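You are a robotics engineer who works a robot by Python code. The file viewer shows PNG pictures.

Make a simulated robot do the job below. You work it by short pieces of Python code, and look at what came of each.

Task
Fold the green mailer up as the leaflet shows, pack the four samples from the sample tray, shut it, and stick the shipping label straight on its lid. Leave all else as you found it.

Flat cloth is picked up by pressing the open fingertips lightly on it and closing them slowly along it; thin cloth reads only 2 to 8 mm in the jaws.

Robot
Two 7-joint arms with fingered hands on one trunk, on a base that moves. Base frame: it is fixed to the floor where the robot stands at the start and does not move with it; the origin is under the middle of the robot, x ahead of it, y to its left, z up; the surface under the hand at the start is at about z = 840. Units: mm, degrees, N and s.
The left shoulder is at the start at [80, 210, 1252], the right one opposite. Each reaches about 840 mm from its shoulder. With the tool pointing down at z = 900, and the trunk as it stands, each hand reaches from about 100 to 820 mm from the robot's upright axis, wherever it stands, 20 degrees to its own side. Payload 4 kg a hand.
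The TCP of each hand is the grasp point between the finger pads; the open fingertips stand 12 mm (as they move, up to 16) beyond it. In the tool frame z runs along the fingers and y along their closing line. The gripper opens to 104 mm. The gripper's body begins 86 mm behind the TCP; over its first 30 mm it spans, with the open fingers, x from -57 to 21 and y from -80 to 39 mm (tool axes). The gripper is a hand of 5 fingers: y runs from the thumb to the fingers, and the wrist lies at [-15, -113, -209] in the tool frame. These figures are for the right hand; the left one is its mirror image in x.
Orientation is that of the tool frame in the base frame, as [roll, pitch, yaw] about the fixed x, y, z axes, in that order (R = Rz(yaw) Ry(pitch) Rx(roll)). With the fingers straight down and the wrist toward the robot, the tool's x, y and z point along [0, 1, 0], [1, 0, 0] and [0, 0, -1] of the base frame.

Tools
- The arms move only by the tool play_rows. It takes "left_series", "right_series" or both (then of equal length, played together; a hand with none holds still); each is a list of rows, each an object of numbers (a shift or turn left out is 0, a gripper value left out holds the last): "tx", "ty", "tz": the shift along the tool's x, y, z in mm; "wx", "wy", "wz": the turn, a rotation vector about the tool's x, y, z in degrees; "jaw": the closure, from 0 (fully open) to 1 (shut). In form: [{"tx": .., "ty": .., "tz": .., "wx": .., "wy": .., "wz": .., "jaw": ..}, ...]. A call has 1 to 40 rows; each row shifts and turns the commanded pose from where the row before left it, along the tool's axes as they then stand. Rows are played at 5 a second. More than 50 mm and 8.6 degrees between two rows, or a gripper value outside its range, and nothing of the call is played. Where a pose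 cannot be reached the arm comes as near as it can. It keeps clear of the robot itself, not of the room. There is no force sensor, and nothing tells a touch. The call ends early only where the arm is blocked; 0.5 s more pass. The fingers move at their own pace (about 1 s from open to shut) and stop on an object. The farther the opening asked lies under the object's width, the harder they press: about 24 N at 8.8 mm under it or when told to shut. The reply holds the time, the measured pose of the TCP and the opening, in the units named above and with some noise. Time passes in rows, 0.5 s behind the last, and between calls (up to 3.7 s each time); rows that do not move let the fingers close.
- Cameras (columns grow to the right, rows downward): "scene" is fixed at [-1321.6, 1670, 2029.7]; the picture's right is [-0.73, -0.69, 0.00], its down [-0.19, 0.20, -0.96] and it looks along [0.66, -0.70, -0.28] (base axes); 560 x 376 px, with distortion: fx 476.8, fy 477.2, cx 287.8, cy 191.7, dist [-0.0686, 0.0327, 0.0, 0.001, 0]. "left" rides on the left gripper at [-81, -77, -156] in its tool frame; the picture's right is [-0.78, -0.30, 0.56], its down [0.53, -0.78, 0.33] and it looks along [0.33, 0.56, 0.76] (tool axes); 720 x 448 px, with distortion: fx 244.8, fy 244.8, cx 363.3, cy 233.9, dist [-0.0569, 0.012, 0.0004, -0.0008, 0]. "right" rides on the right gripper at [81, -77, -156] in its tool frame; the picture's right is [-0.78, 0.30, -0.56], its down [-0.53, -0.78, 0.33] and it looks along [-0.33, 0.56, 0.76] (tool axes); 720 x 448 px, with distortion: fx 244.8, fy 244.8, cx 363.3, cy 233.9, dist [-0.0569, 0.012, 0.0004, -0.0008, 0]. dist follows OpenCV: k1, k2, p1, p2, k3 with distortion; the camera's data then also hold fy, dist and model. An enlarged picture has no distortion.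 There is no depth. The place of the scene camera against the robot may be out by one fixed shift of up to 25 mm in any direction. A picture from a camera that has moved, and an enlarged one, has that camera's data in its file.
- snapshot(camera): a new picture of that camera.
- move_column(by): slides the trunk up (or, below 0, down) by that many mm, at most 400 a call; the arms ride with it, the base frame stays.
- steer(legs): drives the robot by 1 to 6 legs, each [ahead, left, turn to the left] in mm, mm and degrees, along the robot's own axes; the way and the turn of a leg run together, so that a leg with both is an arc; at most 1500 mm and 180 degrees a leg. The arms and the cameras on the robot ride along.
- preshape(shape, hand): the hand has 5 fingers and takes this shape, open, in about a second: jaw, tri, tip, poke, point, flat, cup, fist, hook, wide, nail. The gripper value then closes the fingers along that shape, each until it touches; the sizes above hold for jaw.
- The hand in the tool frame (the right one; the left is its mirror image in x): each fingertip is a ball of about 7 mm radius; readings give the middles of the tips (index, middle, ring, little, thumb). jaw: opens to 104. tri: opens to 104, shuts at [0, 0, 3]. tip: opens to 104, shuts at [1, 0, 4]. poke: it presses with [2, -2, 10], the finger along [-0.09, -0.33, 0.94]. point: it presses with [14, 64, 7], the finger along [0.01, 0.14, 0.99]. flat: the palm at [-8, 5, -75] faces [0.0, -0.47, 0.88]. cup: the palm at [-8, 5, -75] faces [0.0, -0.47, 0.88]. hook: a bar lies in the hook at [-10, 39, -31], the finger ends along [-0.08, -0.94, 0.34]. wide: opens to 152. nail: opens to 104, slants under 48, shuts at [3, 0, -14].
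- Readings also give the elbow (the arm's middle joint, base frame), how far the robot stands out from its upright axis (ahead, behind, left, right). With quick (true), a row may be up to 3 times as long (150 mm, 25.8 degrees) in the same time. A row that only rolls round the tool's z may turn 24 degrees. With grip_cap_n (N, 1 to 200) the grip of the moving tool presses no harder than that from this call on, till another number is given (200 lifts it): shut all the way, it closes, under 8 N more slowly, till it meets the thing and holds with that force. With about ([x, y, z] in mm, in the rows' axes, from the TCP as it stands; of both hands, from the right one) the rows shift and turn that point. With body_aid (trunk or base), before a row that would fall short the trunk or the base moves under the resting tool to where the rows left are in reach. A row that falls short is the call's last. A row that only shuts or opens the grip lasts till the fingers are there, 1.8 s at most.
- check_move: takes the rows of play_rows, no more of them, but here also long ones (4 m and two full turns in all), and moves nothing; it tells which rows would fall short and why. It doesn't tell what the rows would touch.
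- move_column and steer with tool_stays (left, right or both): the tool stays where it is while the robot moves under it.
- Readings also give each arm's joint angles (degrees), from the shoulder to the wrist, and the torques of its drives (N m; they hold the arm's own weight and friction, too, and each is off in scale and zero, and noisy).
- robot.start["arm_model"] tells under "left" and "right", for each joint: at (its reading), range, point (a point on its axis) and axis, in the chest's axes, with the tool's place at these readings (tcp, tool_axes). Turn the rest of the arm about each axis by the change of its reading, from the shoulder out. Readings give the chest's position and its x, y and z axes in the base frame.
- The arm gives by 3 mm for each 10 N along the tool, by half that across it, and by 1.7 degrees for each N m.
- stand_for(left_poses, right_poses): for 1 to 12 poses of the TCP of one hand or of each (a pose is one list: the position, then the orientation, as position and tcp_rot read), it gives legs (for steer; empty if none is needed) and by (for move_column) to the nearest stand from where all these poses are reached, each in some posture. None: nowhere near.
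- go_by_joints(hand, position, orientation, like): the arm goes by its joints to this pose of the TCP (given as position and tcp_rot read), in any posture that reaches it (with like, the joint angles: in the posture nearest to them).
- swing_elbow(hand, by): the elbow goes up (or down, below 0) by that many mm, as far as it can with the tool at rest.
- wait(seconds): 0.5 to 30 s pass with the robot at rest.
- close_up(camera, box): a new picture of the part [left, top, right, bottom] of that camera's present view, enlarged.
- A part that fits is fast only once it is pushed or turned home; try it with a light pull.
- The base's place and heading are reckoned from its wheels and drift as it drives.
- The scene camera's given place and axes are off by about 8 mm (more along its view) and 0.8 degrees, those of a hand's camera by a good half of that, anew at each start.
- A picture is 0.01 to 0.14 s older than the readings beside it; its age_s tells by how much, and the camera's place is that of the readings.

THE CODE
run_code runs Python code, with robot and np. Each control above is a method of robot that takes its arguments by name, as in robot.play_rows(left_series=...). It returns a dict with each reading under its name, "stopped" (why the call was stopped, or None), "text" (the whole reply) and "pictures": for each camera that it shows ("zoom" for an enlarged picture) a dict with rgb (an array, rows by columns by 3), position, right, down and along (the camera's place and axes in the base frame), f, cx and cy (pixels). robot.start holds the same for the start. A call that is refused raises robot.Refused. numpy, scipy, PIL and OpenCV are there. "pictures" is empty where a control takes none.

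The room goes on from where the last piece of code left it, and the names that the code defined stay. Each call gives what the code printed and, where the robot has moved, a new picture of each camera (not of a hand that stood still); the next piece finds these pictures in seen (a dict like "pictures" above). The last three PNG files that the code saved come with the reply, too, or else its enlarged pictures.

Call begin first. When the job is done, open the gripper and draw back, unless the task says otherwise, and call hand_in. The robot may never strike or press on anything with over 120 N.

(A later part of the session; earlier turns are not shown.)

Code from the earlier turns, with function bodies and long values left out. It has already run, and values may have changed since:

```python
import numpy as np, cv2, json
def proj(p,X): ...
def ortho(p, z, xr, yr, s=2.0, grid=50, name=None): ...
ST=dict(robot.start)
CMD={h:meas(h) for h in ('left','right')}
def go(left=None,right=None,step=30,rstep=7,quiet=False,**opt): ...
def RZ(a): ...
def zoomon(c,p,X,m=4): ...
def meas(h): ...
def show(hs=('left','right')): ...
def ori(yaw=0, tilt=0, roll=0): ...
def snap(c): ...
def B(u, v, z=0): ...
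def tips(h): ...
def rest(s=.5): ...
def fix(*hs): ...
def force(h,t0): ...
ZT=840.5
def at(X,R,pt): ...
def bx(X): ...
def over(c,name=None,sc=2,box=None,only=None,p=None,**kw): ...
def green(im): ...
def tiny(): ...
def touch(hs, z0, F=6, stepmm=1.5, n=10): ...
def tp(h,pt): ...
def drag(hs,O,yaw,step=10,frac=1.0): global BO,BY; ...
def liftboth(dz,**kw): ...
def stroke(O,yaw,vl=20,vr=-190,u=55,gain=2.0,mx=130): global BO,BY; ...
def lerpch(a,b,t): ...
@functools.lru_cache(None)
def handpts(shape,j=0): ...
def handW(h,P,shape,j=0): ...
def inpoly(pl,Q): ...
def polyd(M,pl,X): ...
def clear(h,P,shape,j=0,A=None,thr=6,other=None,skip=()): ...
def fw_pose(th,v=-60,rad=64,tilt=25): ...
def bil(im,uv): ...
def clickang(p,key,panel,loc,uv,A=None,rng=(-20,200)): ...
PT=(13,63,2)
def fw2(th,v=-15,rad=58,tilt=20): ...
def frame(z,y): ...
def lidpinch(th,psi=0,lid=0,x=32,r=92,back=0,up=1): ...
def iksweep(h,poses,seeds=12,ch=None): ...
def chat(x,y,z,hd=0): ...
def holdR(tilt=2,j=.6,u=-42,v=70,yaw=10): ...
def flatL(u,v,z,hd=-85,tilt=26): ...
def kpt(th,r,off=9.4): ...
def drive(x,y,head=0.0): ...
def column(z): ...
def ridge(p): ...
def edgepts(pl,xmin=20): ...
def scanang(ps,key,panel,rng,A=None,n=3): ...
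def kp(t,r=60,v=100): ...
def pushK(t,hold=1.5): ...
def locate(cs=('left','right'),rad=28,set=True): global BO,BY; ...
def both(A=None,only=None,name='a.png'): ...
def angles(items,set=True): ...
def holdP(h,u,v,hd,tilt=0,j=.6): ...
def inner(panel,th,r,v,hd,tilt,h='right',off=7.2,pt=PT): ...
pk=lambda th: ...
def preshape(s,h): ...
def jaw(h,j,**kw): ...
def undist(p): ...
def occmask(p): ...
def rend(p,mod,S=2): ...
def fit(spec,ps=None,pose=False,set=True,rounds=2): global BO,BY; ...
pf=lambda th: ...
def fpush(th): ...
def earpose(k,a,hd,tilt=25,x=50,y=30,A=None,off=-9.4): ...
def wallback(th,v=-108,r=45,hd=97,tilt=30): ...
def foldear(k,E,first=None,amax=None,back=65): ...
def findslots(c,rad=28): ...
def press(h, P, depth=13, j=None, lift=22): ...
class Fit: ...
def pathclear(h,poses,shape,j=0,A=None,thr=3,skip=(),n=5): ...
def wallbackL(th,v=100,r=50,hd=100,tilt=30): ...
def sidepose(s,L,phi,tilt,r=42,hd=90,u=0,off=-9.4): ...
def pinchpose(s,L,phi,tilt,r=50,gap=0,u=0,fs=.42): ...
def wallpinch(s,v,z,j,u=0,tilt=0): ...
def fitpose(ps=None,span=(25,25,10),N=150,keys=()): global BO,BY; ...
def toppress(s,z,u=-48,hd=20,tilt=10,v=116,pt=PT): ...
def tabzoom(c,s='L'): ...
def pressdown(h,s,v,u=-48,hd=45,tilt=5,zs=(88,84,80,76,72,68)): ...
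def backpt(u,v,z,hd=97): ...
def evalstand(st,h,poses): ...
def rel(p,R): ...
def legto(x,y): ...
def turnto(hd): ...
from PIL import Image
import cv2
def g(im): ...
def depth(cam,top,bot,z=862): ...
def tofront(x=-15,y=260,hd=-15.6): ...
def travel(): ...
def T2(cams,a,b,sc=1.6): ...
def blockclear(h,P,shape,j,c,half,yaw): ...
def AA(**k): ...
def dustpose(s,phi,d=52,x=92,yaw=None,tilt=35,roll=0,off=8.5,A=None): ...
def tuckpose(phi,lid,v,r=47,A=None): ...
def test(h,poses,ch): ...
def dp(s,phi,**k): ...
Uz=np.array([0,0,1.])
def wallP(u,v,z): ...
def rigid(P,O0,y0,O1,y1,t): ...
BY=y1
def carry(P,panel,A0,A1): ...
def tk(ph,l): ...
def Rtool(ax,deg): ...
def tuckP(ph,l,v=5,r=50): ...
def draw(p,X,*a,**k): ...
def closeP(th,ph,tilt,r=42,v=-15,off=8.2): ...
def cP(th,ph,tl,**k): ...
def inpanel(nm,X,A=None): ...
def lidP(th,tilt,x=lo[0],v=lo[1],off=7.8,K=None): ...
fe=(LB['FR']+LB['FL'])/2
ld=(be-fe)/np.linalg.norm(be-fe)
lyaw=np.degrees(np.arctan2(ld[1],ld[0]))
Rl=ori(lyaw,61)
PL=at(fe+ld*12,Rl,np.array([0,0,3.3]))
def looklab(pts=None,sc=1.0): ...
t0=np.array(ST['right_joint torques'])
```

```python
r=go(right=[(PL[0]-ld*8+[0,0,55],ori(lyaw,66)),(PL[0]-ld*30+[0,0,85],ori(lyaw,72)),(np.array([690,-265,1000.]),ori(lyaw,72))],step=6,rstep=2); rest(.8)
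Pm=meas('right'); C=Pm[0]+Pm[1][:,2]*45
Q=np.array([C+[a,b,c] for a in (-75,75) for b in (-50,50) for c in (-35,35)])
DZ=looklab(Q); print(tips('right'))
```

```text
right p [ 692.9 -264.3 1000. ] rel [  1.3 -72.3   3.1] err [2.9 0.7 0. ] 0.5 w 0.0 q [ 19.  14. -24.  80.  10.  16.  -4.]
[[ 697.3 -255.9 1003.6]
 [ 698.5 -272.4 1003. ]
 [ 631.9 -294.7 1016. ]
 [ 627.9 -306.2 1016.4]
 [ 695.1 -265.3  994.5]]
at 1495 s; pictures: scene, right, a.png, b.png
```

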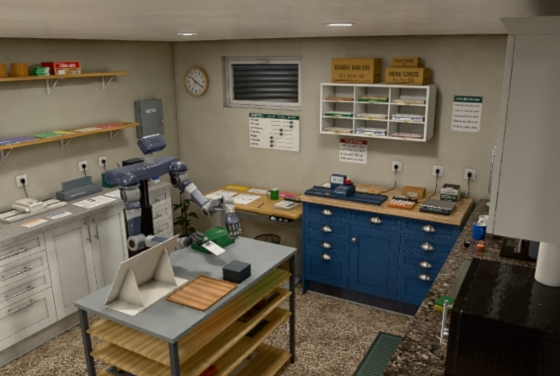

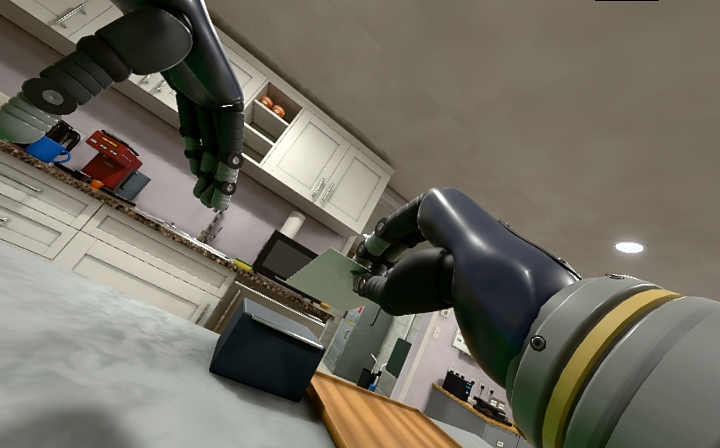

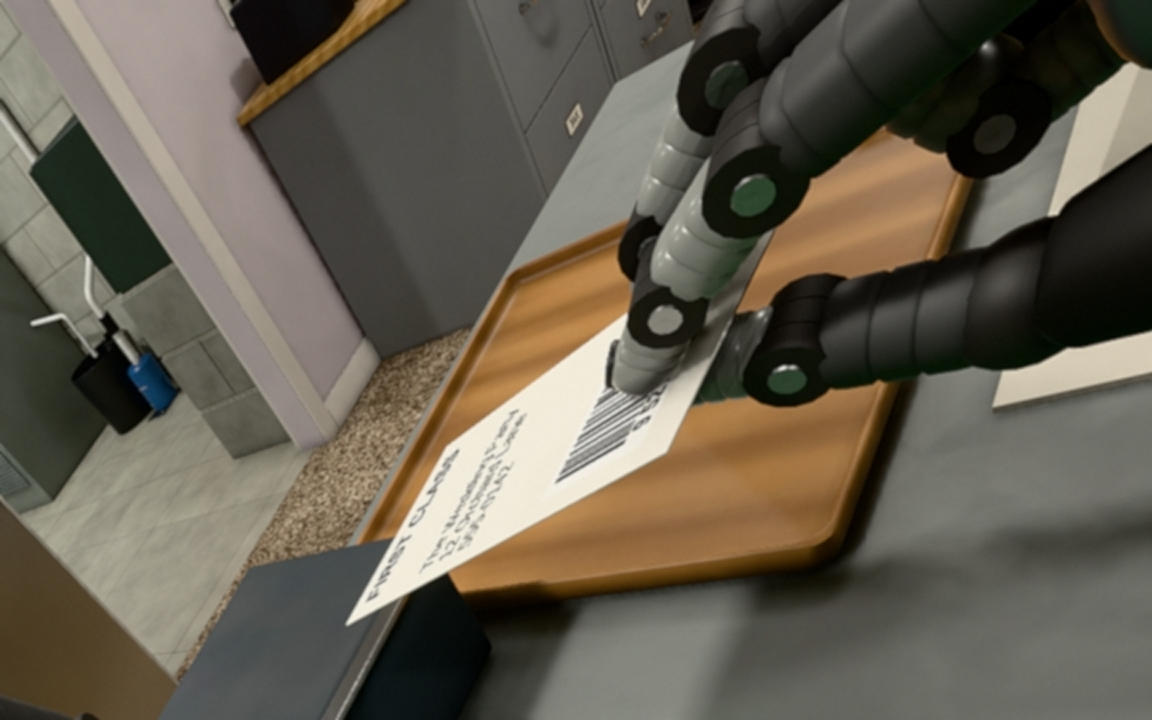

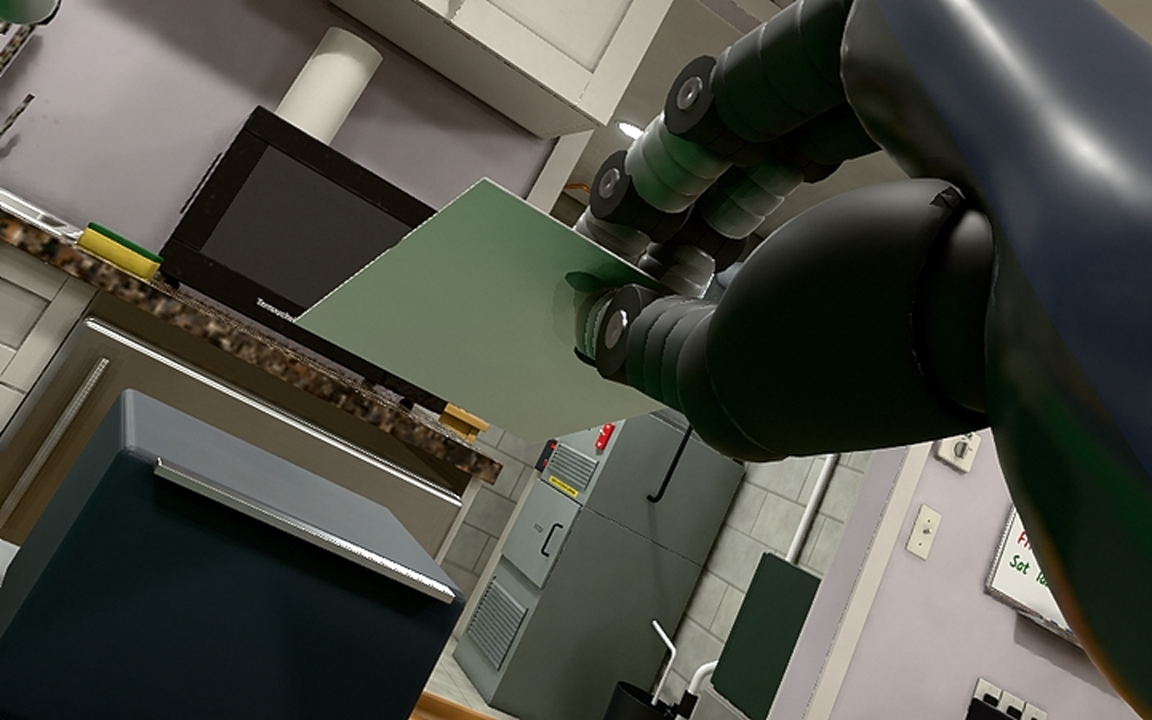

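```python
pairs={'FL':((666,453),(485,177)),'BL':((346,626),(293,322)),'BR':((448,444),(528,446))}
LH={}
for k,(a,b) in pairs.items():
    t=T2(DZ,a,b); LH[k]=t[0]; print(k,t,(t[0]-Pm[0])@Pm[1])
def labframe(FL,BL,BR):
    e1=BL-FL; e2=BL-BR; print('len',np.linalg.norm(e1),np.linalg.norm(e2),'ang',np.degrees(np.arccos(e1@e2/np.linalg.norm(e1)/np.linalg.norm(e2))))
    a=e1/np.linalg.norm(e1); b=e2-a*(e2@a); b/=np.linalg.norm(b); return (FL+BR)/2,np.c_[a,b,np.cross(a,b)]
Lc,LR=labframe(LH['FL'],LH['BL'],LH['BR']); print(Lc,np.round(LR,3))
from scipy.spatial.transform import Rotation as Ro
print('rpy',Ro.from_matrix(LR).as_euler('xyz',degrees=True))
Lt=(Lc-Pm[0])@Pm[1]; LRt=Pm[1].T@LR; print(Lt,np.round(LRt,3))
```

```text
FL (array([ 681.4, -228.1, 1003.3]), [0.1, 0.1]) [37.1  0.3 -9.6]
BL (array([ 789.1, -223.6,  965.1]), [0.1, 0.1]) [ 33.   -3.3 104.6]
BR (array([ 792.8, -300.1,  965.7]), [1.0, 1.0]) [-43.5  -2.9 102.1]
len 114.3207601022102 76.53691773151287 ang 90.1793327264889
[ 737.1 -264.1  984.5] [[ 0.9 -0.   0.3]
 [ 0.   1.   0. ]
 [-0.3 -0.   0.9]]
rpy [-0.5 19.5  2.4]
[-3.2 -1.3 46.2] [[-0.  1.  0.]
 [-0. -0.  1.]
 [ 1.  0.  0.]]
at 1495 s; pictures: none, as the robot has not moved
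```

```python
r=go(left=[(np.array([650,50,1020.]),ori(-40,15))],step=20,rstep=4)
preshape('point','left')
column(1300)
legto(-195,-95); drive(-195,130,-3.7)
print(meas('left')[0],meas('right')[0])
r=go(left=[(B(-10,130,190),ori(BY-60,20))],step=15,rstep=4)
column(1240); rest(.5); show()
fitpose(span=(15,15,3),N=200); both()
```

```text
left p [ 651.7   50.1 1019.2] rel [  0.  -15.  -40.1] err [ 1.7  0.1 -0.8] 0.1 w 94.1 q [ 23.  49. -26.  82.  49. -79. -26.]
None (array([-192.5,  128.3]), -3.4000000000000057)
[ 436.6  235.8 1104.4] [ 457.3  -81.6 1085.9]
left p [ 469.3  158.2 1029.1] rel [  0.  -20.  -63.7] err [-1.  -0.5 -1.4] 0.0 w 0.0 q [ 14.  52. -25.  56.  66. -69. -56.]
left p [468.2 157.3 971.5] rel [  0.  -20.  -63.7] err [-0.8 -0.8 -1.4] 0.0 w 0.0 q [ 14.  52. -25.  56.  66. -69. -56.]
right p [ 457.   -83.3 1026.3] rel [  1.3 -72.1  -0.5] err [ 0.7  0.2 -1.6] 0.1 w 0.0 q [ 19.  14. -24.  81.  10.  16.  -4.]
fitpose [474.   30.5] -3.8 {} 1136
at 1512 s; pictures: scene, right, left, a.png
```

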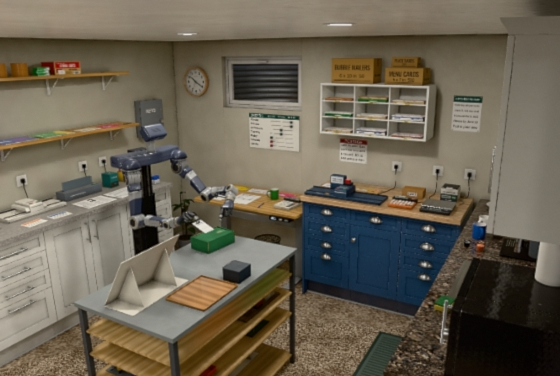

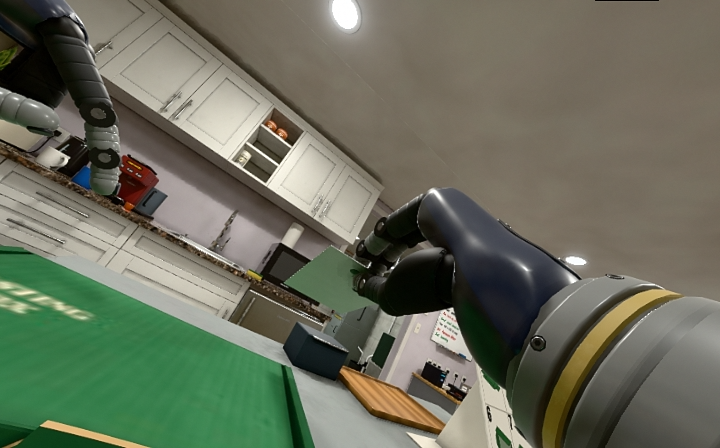

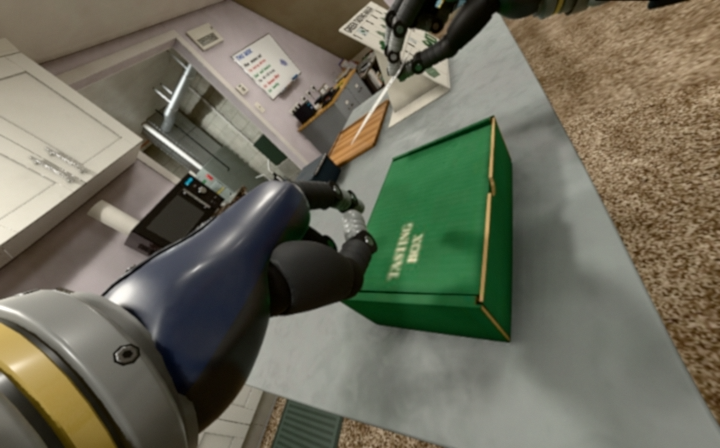

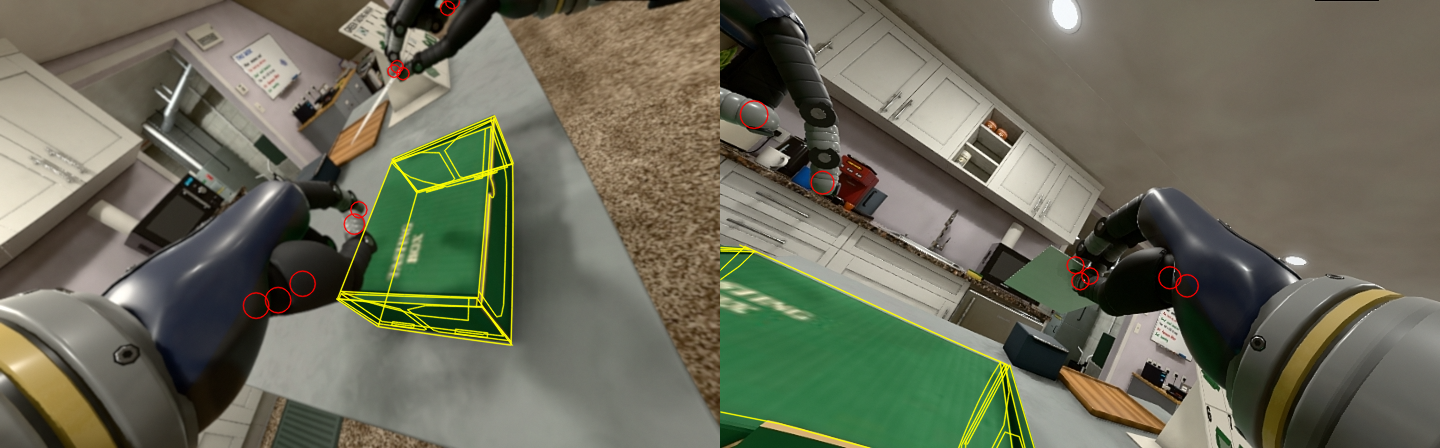

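```python
def labP(u=56.5,v=-19,z=81,al=18,dyaw=0):
    Rlab=RZ(BY+dyaw)@Rtool(1,al); far=B(u,v,z); c=far-Rlab[:,0]*57.15
    R=Rlab@LRt.T; return (c-R@Lt,R)
def labcorners(P):
    c=P[0]+P[1]@Lt; Rl_=P[1]@LRt
    return np.array([c+Rl_@np.array([a*57.15,b*38.1,0]) for a,b in ((-1,1),(1,1),(1,-1),(-1,-1))])
Pt=labP(); print(bx(Pt[0]),test('right',[labP(z=130),Pt],None),clear('right',Pt,'jaw',0.97,thr=15))
Rf_=ori(BY-60,18); FP=at(B(49,-19,83.5+7),Rf_,tp('left',PT))
print(test('left',[FP],None),clear('left',FP,'point',0,thr=15,other=('right',Pt,'jaw',0.97)))
r=go(left=[(B(-10,130,215),ori(BY-55,10))],step=15,rstep=4)
r=go(right=[labP(z=135),labP(z=93)],step=10,rstep=2); rest(.5); fix('right'); print(ST['right_elbow'])
Qb=np.array([B(a,b,c) for a in (-80,80) for b in (-125,125) for c in (75,110)])
z=zoomon('left',snap('left'),Qb); 
im=cv2.resize(z['rgb'],None,fx=1.6,fy=1.6,interpolation=cv2.INTER_CUBIC)
def poly(im,z,X,col,sc=1.6):
    uv=(proj(z,np.array(X))+.5)*sc-.5; cv2.polylines(im,[np.int32(np.round(uv*8))],True,col,1,cv2.LINE_AA,3)
poly(im,z,labcorners(meas('right')),(255,0,0)); poly(im,z,[B(-76.6,-120.8,80),B(-76.6,120.8,80),B(76.6,120.8,80),B(76.6,-120.8,80)],(255,255,0))
Image.fromarray(im).save('a.png'); ZL=z
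```

```text
[-42.  -17.4 112.8] [(array([-14.,  10.,  -7.,  78.,  40.,  29., -42.]), 0.1), (array([-12.,  11., -10.,  68.,  33.,  37., -32.]), 0.1)] F:thumb1:12
[(array([ -2.,  61., -24.,  28.,  69., -54., -65.]), 0.1)] lid:index3:2
left p [ 471.9  160.2 1055.8] rel [  0.1  -9.9 -58.9] err [-0.7 -0.6  0.3] 0.2 w 0.0 q [ 12.  65. -28.  58.  57. -79. -37.]
right p [432.   15.7 965. ] rel [  2.8 -73.6  -4.7] err [ 1.  -0.1 -0.3] 0.3 w 0.0 q [-11.  11. -10.  70.  35.  36. -34.]
[1490.6, 194.2, 939.1]
at 1519 s; pictures: scene, right, left, a.png
```

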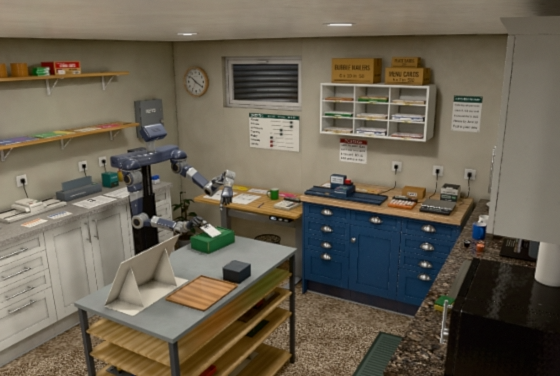

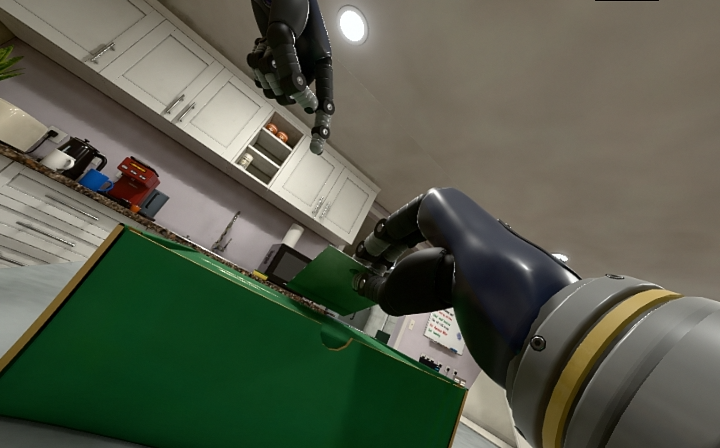

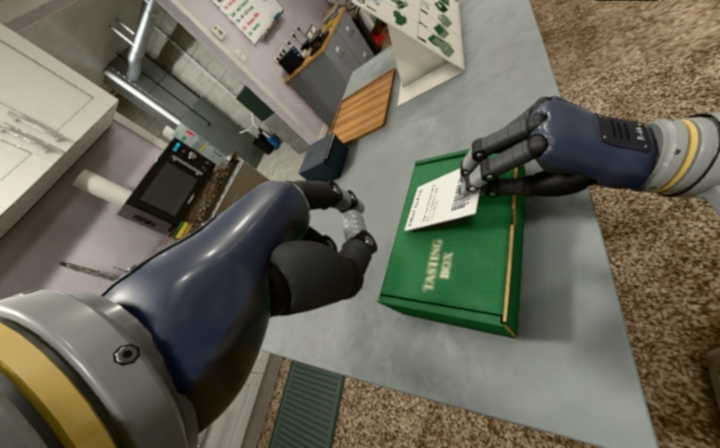

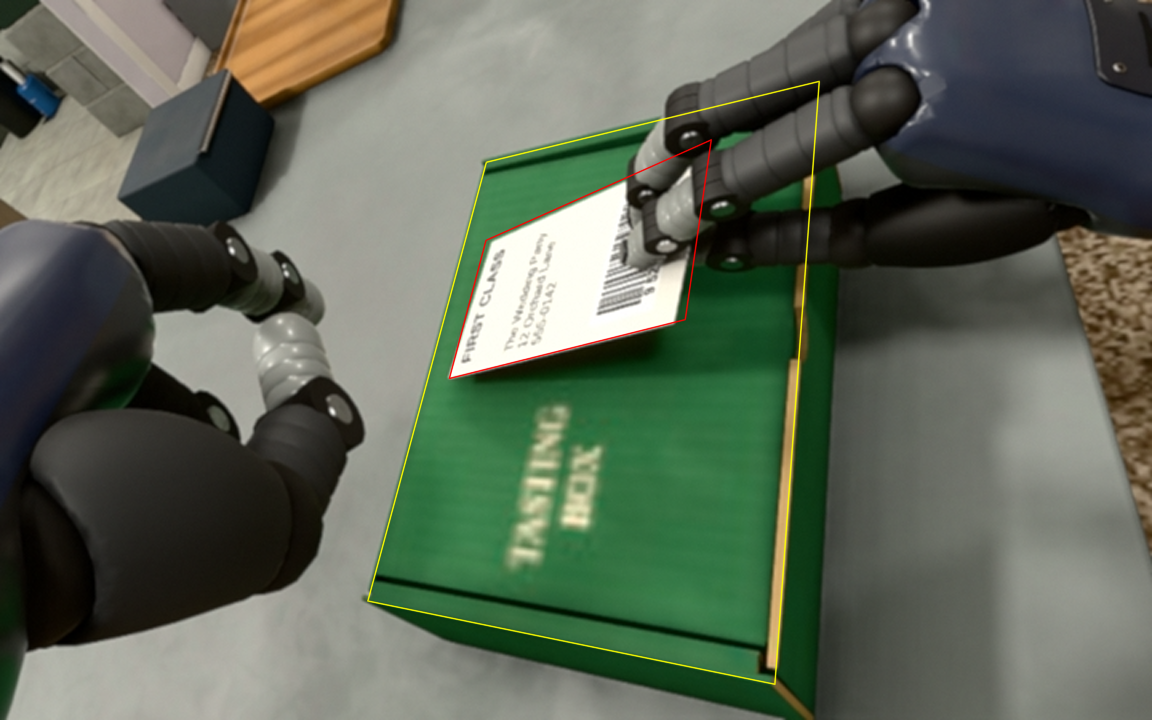

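```python
r=go(right=[labP(u=58,z=85,al=15.5)],step=3,rstep=1); rest(.5); fix('right')
r=go(right=[labP(u=58,z=80,al=15.5)],step=1.5); rest(.5)
print(bx(labcorners(meas('right'))))
FP=at(B(50,-19,82.5+7.3),Rf_,tp('left',PT))
r=go(left=[(FP[0]+[0,20,50],Rf_),(FP[0]+[0,0,15],Rf_)],step=12,rstep=3); print(r['bad']); rest(.5); fix('left'); print(bx(tips('left'))[0])
def labview():
    Qb=np.array([B(a,b,c) for a in (-80,80) for b in (-110,60) for c in (75,110)])
    z=zoomon('left',snap('left'),Qb); im=cv2.resize(z['rgb'],None,fx=1.6,fy=1.6,interpolation=cv2.INTER_CUBIC)
    tgt=[B(1+a*57.15,-19+b*38.1,78+a*2.3) for a,b in ((-1,1),(1,1),(1,-1),(-1,-1))]
    poly(im,z,labcorners(meas('right')),(255,0,0)); poly(im,z,tgt,(0,255,255)); poly(im,z,[B(-76.6,-120.8,80),B(-76.6,120.8,80),B(76.6,120.8,80),B(76.6,-120.8,80)],(255,255,0))
    Image.fromarray(im).save('a.png')
    z2=zoomon('right',snap('right'),np.array([B(a,b,c) for a in (-70,70) for b in (-65,25) for c in (70,125)])); Image.fromarray(z2['rgb']).save('b.png'); return z
ZL=labview()
```

```text
right p [431.7  16.  951.1] rel [  3.4 -76.5  -5.2] err [ 0.5  0.2 -1.9] 0.2 w 0.0 q [-10.  12. -12.  65.  30.  42. -29.]
right p [430.2  17.1 949.1] rel [  3.4 -76.5  -5.4] err [-1.   1.3  1.1] 0.3 w 0.0 q [-10.  12. -12.  64.  30.  42. -29.]
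[[-53.   20.3 111.8]
 [ 57.2  20.2  81.5]
 [ 57.2 -56.   81.5]
 [-53.1 -55.9 111.7]]
left p [506.9  68.4 926.6] rel [  0.1 -17.9 -63.6] err [-0.7  0.  -1.1] 0.2 w 0.0 q [ -2.  62. -22.  29.  66. -56. -63.]
False
[ 50.  -18.3 106.1]
at 1529 s; pictures: scene, right, left, a.png, b.png
```

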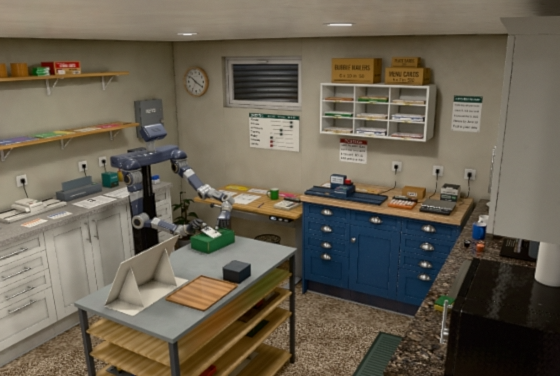

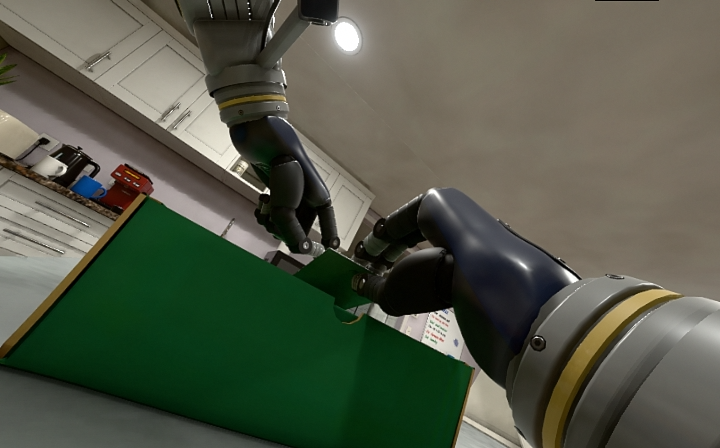

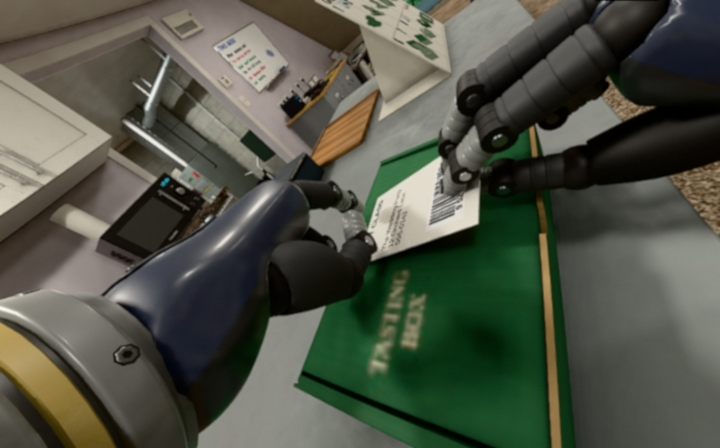

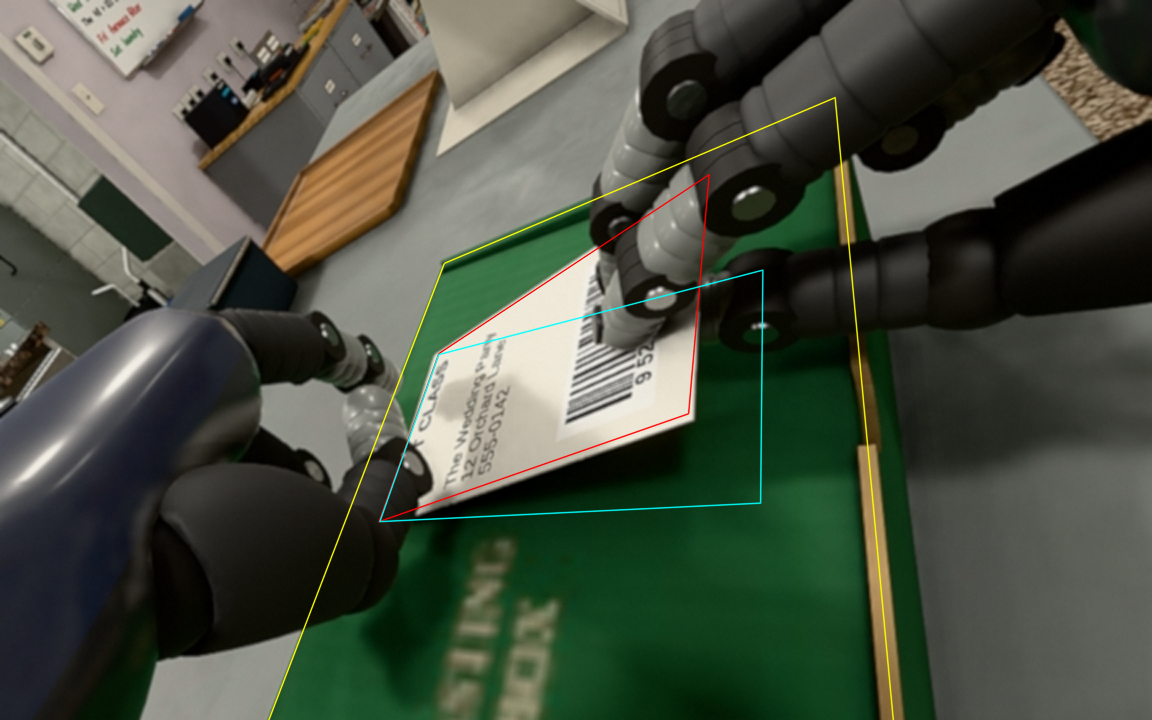

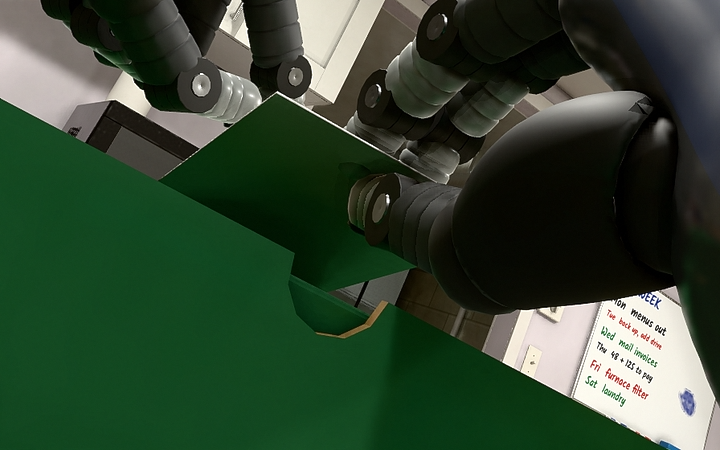

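```python
tl0=np.array(ST['left_joint torques'])
r=go(left=[(FP[0]+[0,0,3],Rf_)],step=3,quiet=True); rest(.5); tl0=np.array(ST['left_joint torques'])
for dz in (0,-2,-4,-6):
    r=go(left=[(FP[0]+[0,0,dz],Rf_)],step=1.5,quiet=True); rest(.5); f=force('left',tl0); e=meas('left')[0][2]-CMD['left'][0][2]
    print(dz,bx(tips('left'))[0],f,round(e,1))
    if f[2]<-3.5 or e>3.2: break
print(bx(tips('left'))[4])
jaw('right',0.9); rest(.6); print(bx(tips('right'))[[0,1,4]], ST['right_grip_width'])
ZL=labview()
```

```text
0 [ 48.1 -18.2  89.8] [-0.3  0.2  0.1] -1.7
-2 [ 48.9 -18.   89. ] [-0.  -0.2 -0.5] -0.6
-4 [ 50.4 -18.5  86.6] [-1.2  0.3 -0.9] -0.9
-6 [ 48.9 -18.8  87.7] [-0.1 -0.2 -3.8] 1.4
[ 28.2  13.1 102.2]
[[-36.7  -7.5 120.3]
 [-36.  -26.4 119.9]
 [-43.7 -16.2  95.3]] 9.7
at 1538 s; pictures: scene, right, left, a.png, b.png
```

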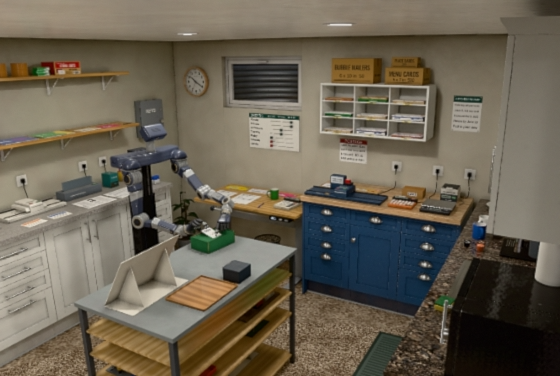

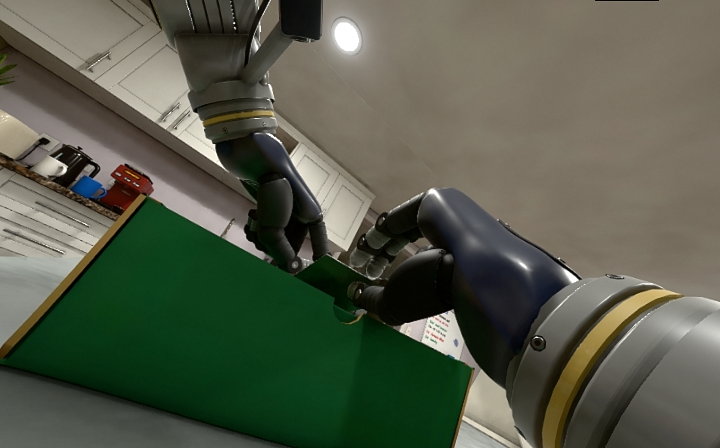

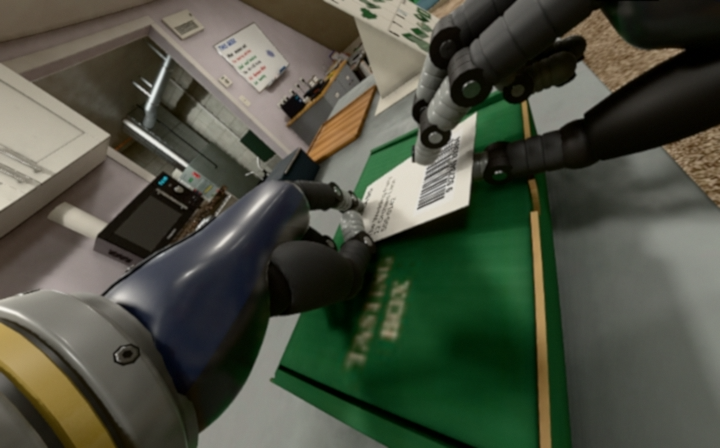

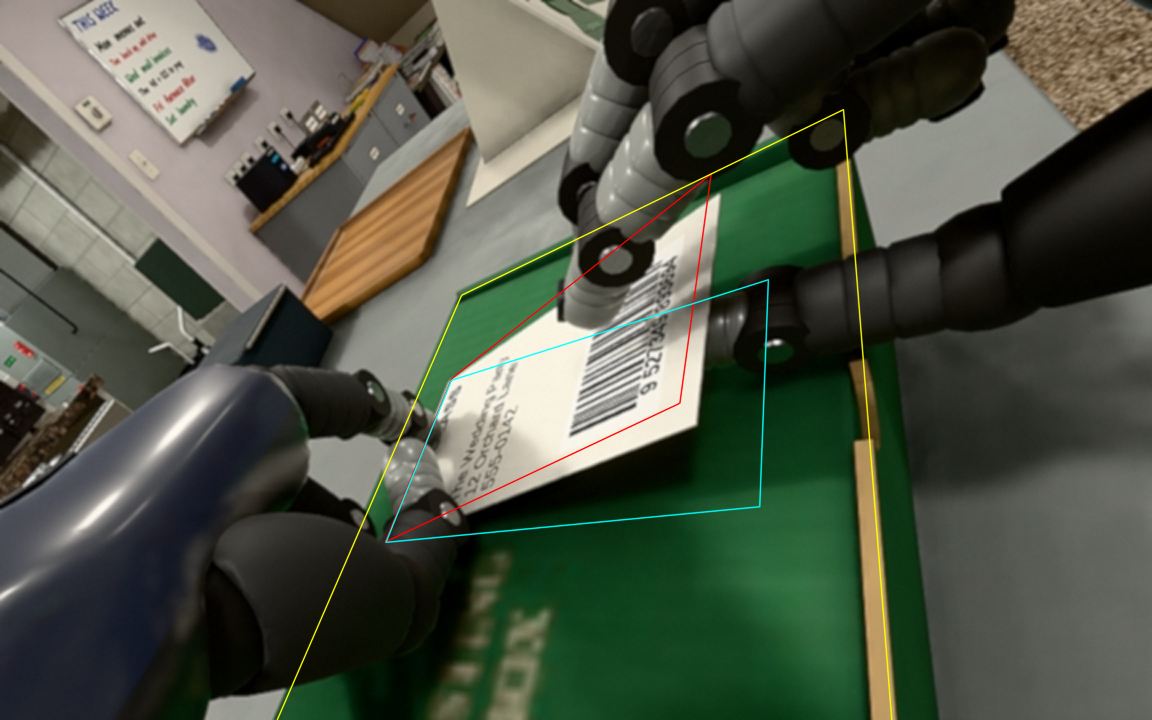

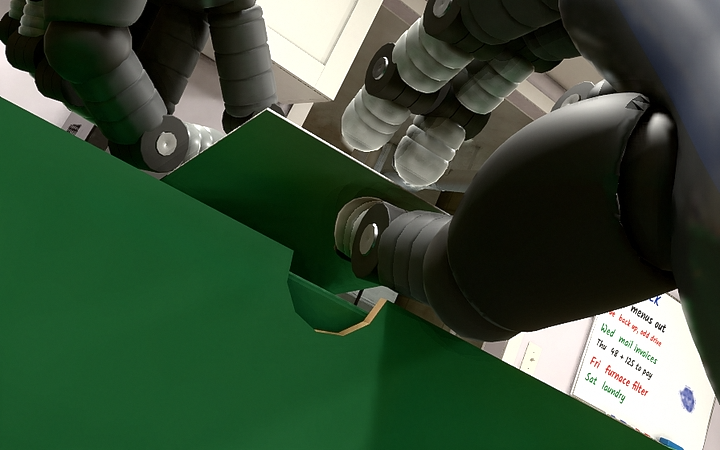

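```python
Uu=B(1,0,0)-B(0,0,0); P=CMD['right']
r=go(left=[(FP[0]+[0,0,-7.5],Rf_)],step=1.5,quiet=True)
r=go(right=[(P[0]-Uu*10,P[1]),(P[0]-Uu*22-Uz*2,P[1])],step=1.2); rest(.6)
r=go(right=[(P[0]-Uu*50+Uz*10,P[1])],step=5); rest(.6)
print(bx(tips('left'))[0],force('left',tl0))
ZL=labview()
```

```text
right p [407.7  16.8 947.4] rel [  3.4 -76.5  -5.4] err [-1.5 -0.5  1.4] 0.3 w 9.7 q [-11.   8. -12.  68.  30.  43. -30.]
right p [379.8  19.  958.3] rel [  3.4 -76.5  -5.3] err [-1.5 -0.1  0.3] 0.2 w 9.7 q [-12.   3. -12.  76.  32.  41. -33.]
[ 49.9 -19.4  86. ] [-0.   0.1 -3.6]
at 1546 s; pictures: scene, right, a.png, b.png
```

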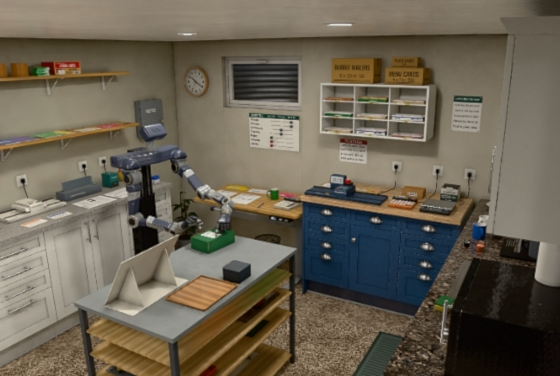

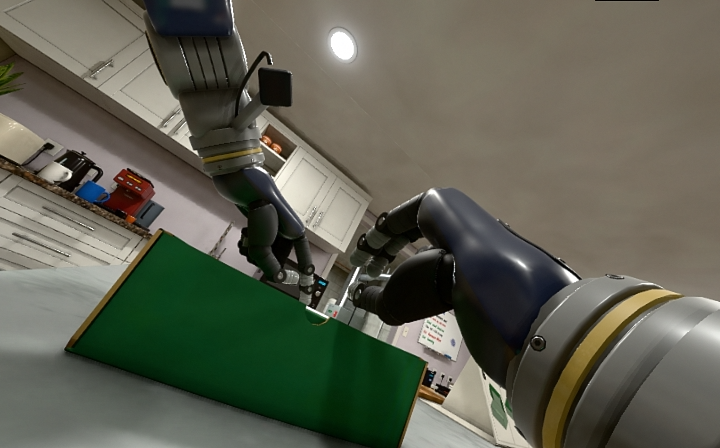

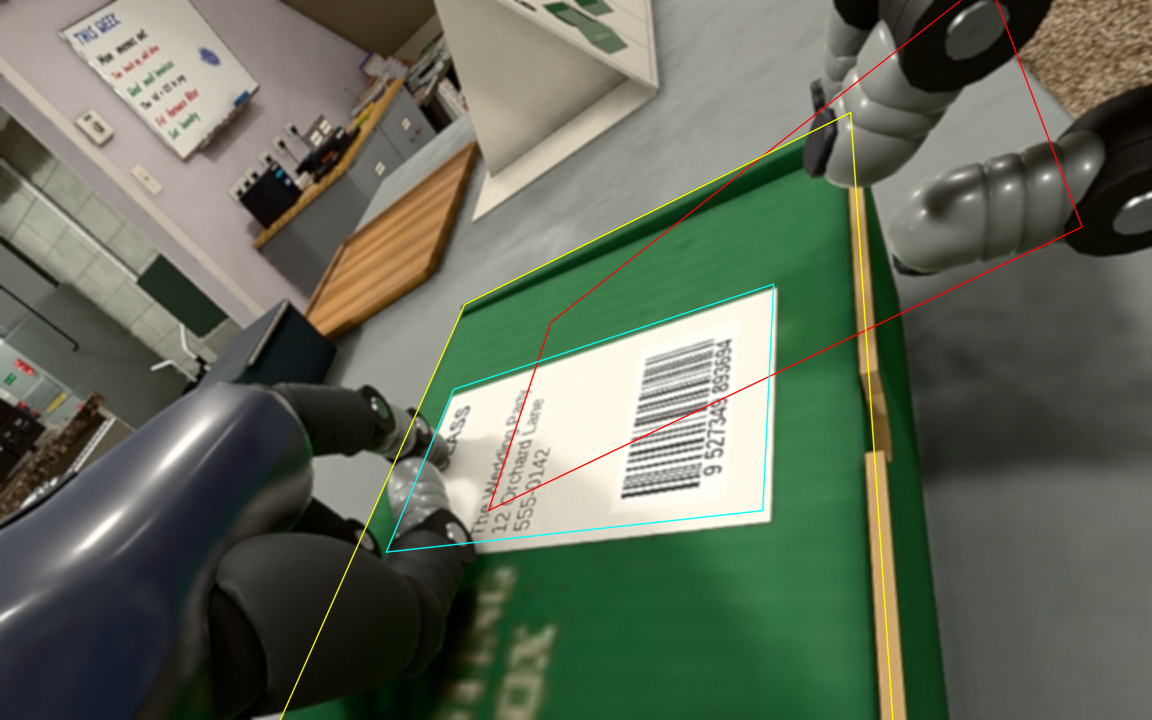

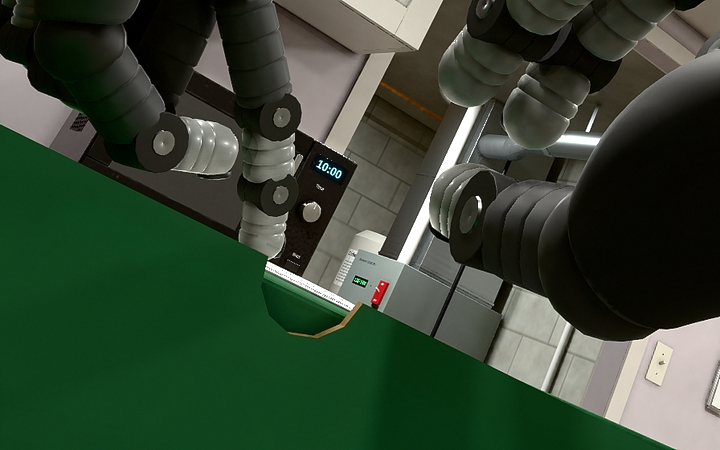

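```python
r=go(right=[(B(-110,-60,170),ori(BY+8,55)),(B(-40,-190,200),ori(BY+35,15),0.)],step=15,rstep=4); print(r['bad'])
r=go(left=[(FP[0]+[0,0,12],Rf_)],step=4,quiet=True); rest(.5); fix('left')
def dab(u,v,F=10,hold=1.0):
    zs=79.3+(u-50)*0.04
    P=at(B(u,v,zs+7),Rf_,tp('left',PT))
    go(left=[(P[0]+[0,0,14],Rf_)],step=10,quiet=True); go(left=[(P[0]+[0,0,5],Rf_)],step=4,quiet=True); rest(.5)
    t=np.array(ST['left_joint torques']); out=[]
    for dz in (-3,-6,-8,-10,-12):
        go(left=[(P[0]+[0,0,dz],Rf_)],step=2,quiet=True); rest(.5); f=force('left',t)
        if f[2]<-F: break
    rest(hold); print((u,v),dz,bx(tips('left'))[0],force('left',t))
    go(left=[(P[0]+[0,0,14],Rf_)],step=4,quiet=True)
dab(1,-19)
zz=zoomon('right',snap('right'),np.array([B(a,b,c) for a in (-80,80) for b in (-125,125) for c in (0,90)])); Image.fromarray(zz['rgb']).save('a.png')
```

```text
right p [ 421.2 -155.1 1040.2] rel [ -0.4 -15.1  31.5] err [-0.5  1.4 -0.3] 0.4 w 98.8 q [ 46.  59. -49.  76.  68. -68. -27.]
False
(1, -19) -12 [  0.5 -20.5  83.4] [ 0.   1.2 -9.8]
at 1568 s; pictures: scene, right, left, a.png
```

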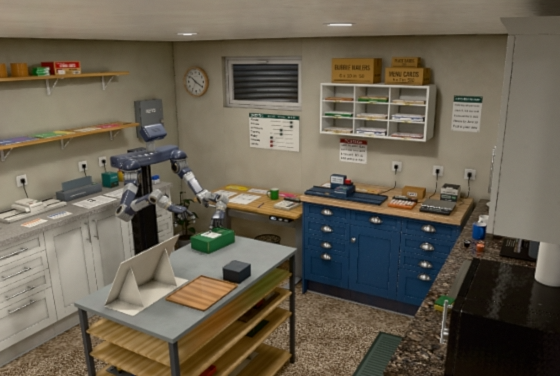

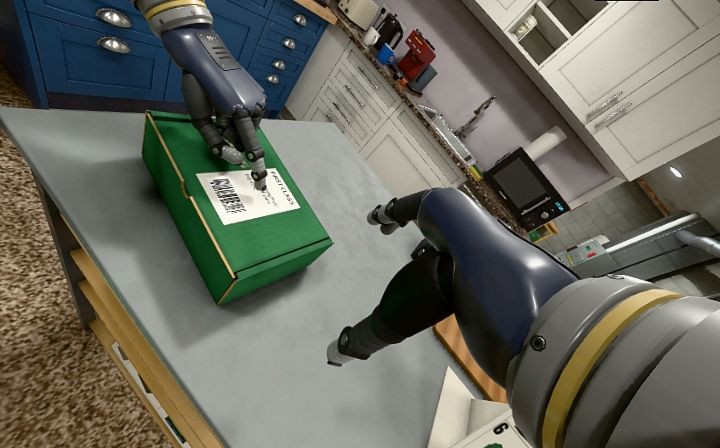

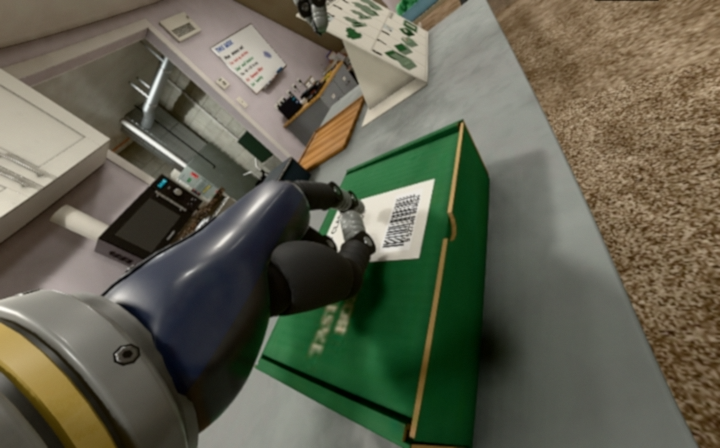

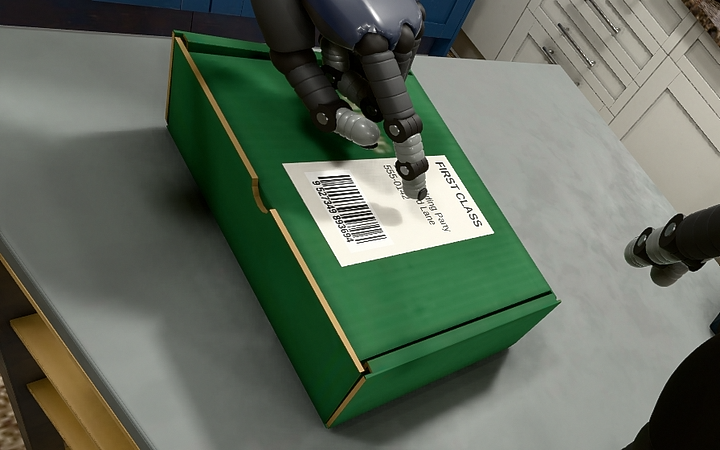

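```python
for u,v in [(42,4),(42,-42),(-40,-42),(-40,4),(-20,-19),(22,-19)]:
    dab(u,v,F=8.5,hold=0.8)
zz=zoomon('right',snap('right'),np.array([B(a,b,c) for a in (-80,80) for b in (-125,125) for c in (0,90)])); Image.fromarray(zz['rgb']).save('a.png')
```

```text
(42, 4) -12 [40.6  2.1 83.9] [-0.2  0.5 -9.8]
(42, -42) -12 [ 40.3 -42.7  84.1] [  2.2  -1.2 -10.1]
(-40, -42) -10 [-42.  -42.6  81. ] [ 0.4 -0.2 -9.4]
(-40, 4) -10 [-43.1   2.5  80. ] [-0.9  1.2 -9.3]
(-20, -19) -12 [-21.3 -20.2  81.3] [  1.1   0.7 -11.8]
(22, -19) -10 [ 20.9 -20.3  83.4] [ 1.   0.1 -8.9]
at 1638 s; pictures: scene, left, a.png
```

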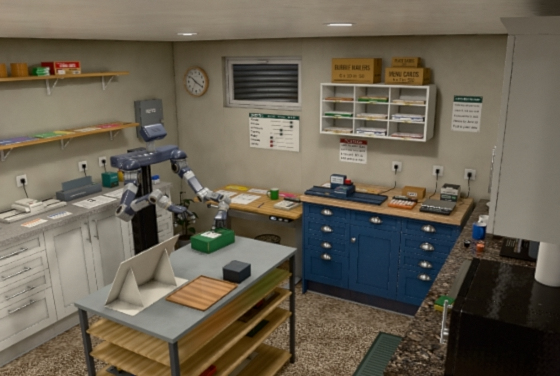

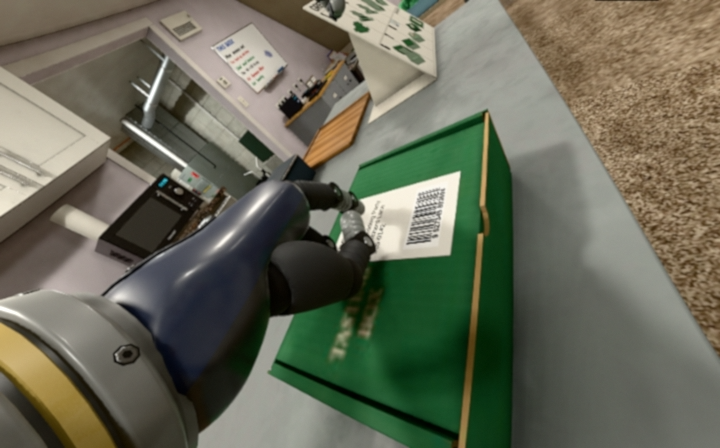

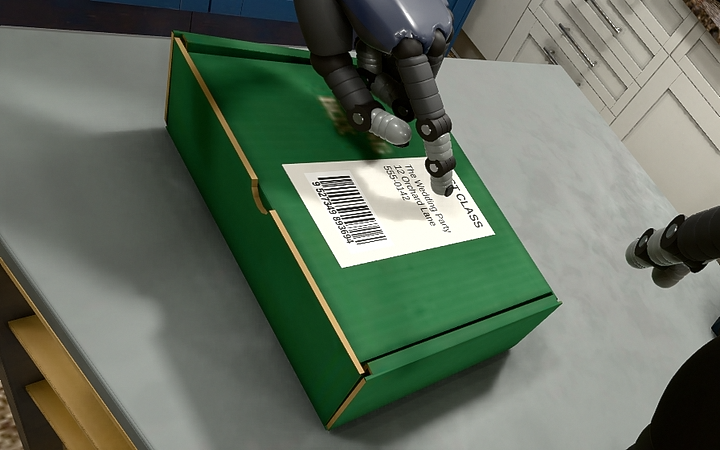

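```python
Qb=np.array([B(a,b,c) for a in (-80,80) for b in (-125,125) for c in (0,90)])
away=(at(B(0,60,170),Rf_,tp('left',PT)))
go(left=[away],step=12,quiet=True); rest(.5); Z0=zoomon('right',snap('right'),Qb)
P=at(B(0,-19,77+7),Rf_,tp('left',PT))
go(left=[(P[0]+[0,0,14],Rf_)],step=10,quiet=True); go(left=[(P[0]+[0,0,5],Rf_)],step=4,quiet=True); rest(.5); fix('left'); t=np.array(ST['left_joint torques'])
go(left=[(P[0]+[0,0,-4],Rf_)],step=2,quiet=True); rest(.5); print(force('left',t),bx(tips('left'))[0])
Uv=B(0,1,0)-B(0,0,0)
go(left=[(P[0]-Uv*8+[0,0,-4],Rf_)],step=1.5,quiet=True); rest(.5); print(force('left',t),bx(tips('left'))[0])
go(left=[(P[0]-Uv*7+[0,0,14],Rf_)],step=3,quiet=True); go(left=[away],step=12,quiet=True); rest(.5)
Z1=zoomon('right',snap('right'),Qb)
o=[ortho(Z,ZT+77,(385,565),(-105,165),s=2.6,grid=20) for Z in (Z0,Z1)]
Image.fromarray(np.hstack(o)).save('a.png')
```

```text
[-0.4  0.4 -1.4] [ -0.1 -18.3  84.4]
[-0.1 -1.2 -1.8] [  0.6 -28.1  85.5]
at 1656 s; pictures: scene, left, a.png
```

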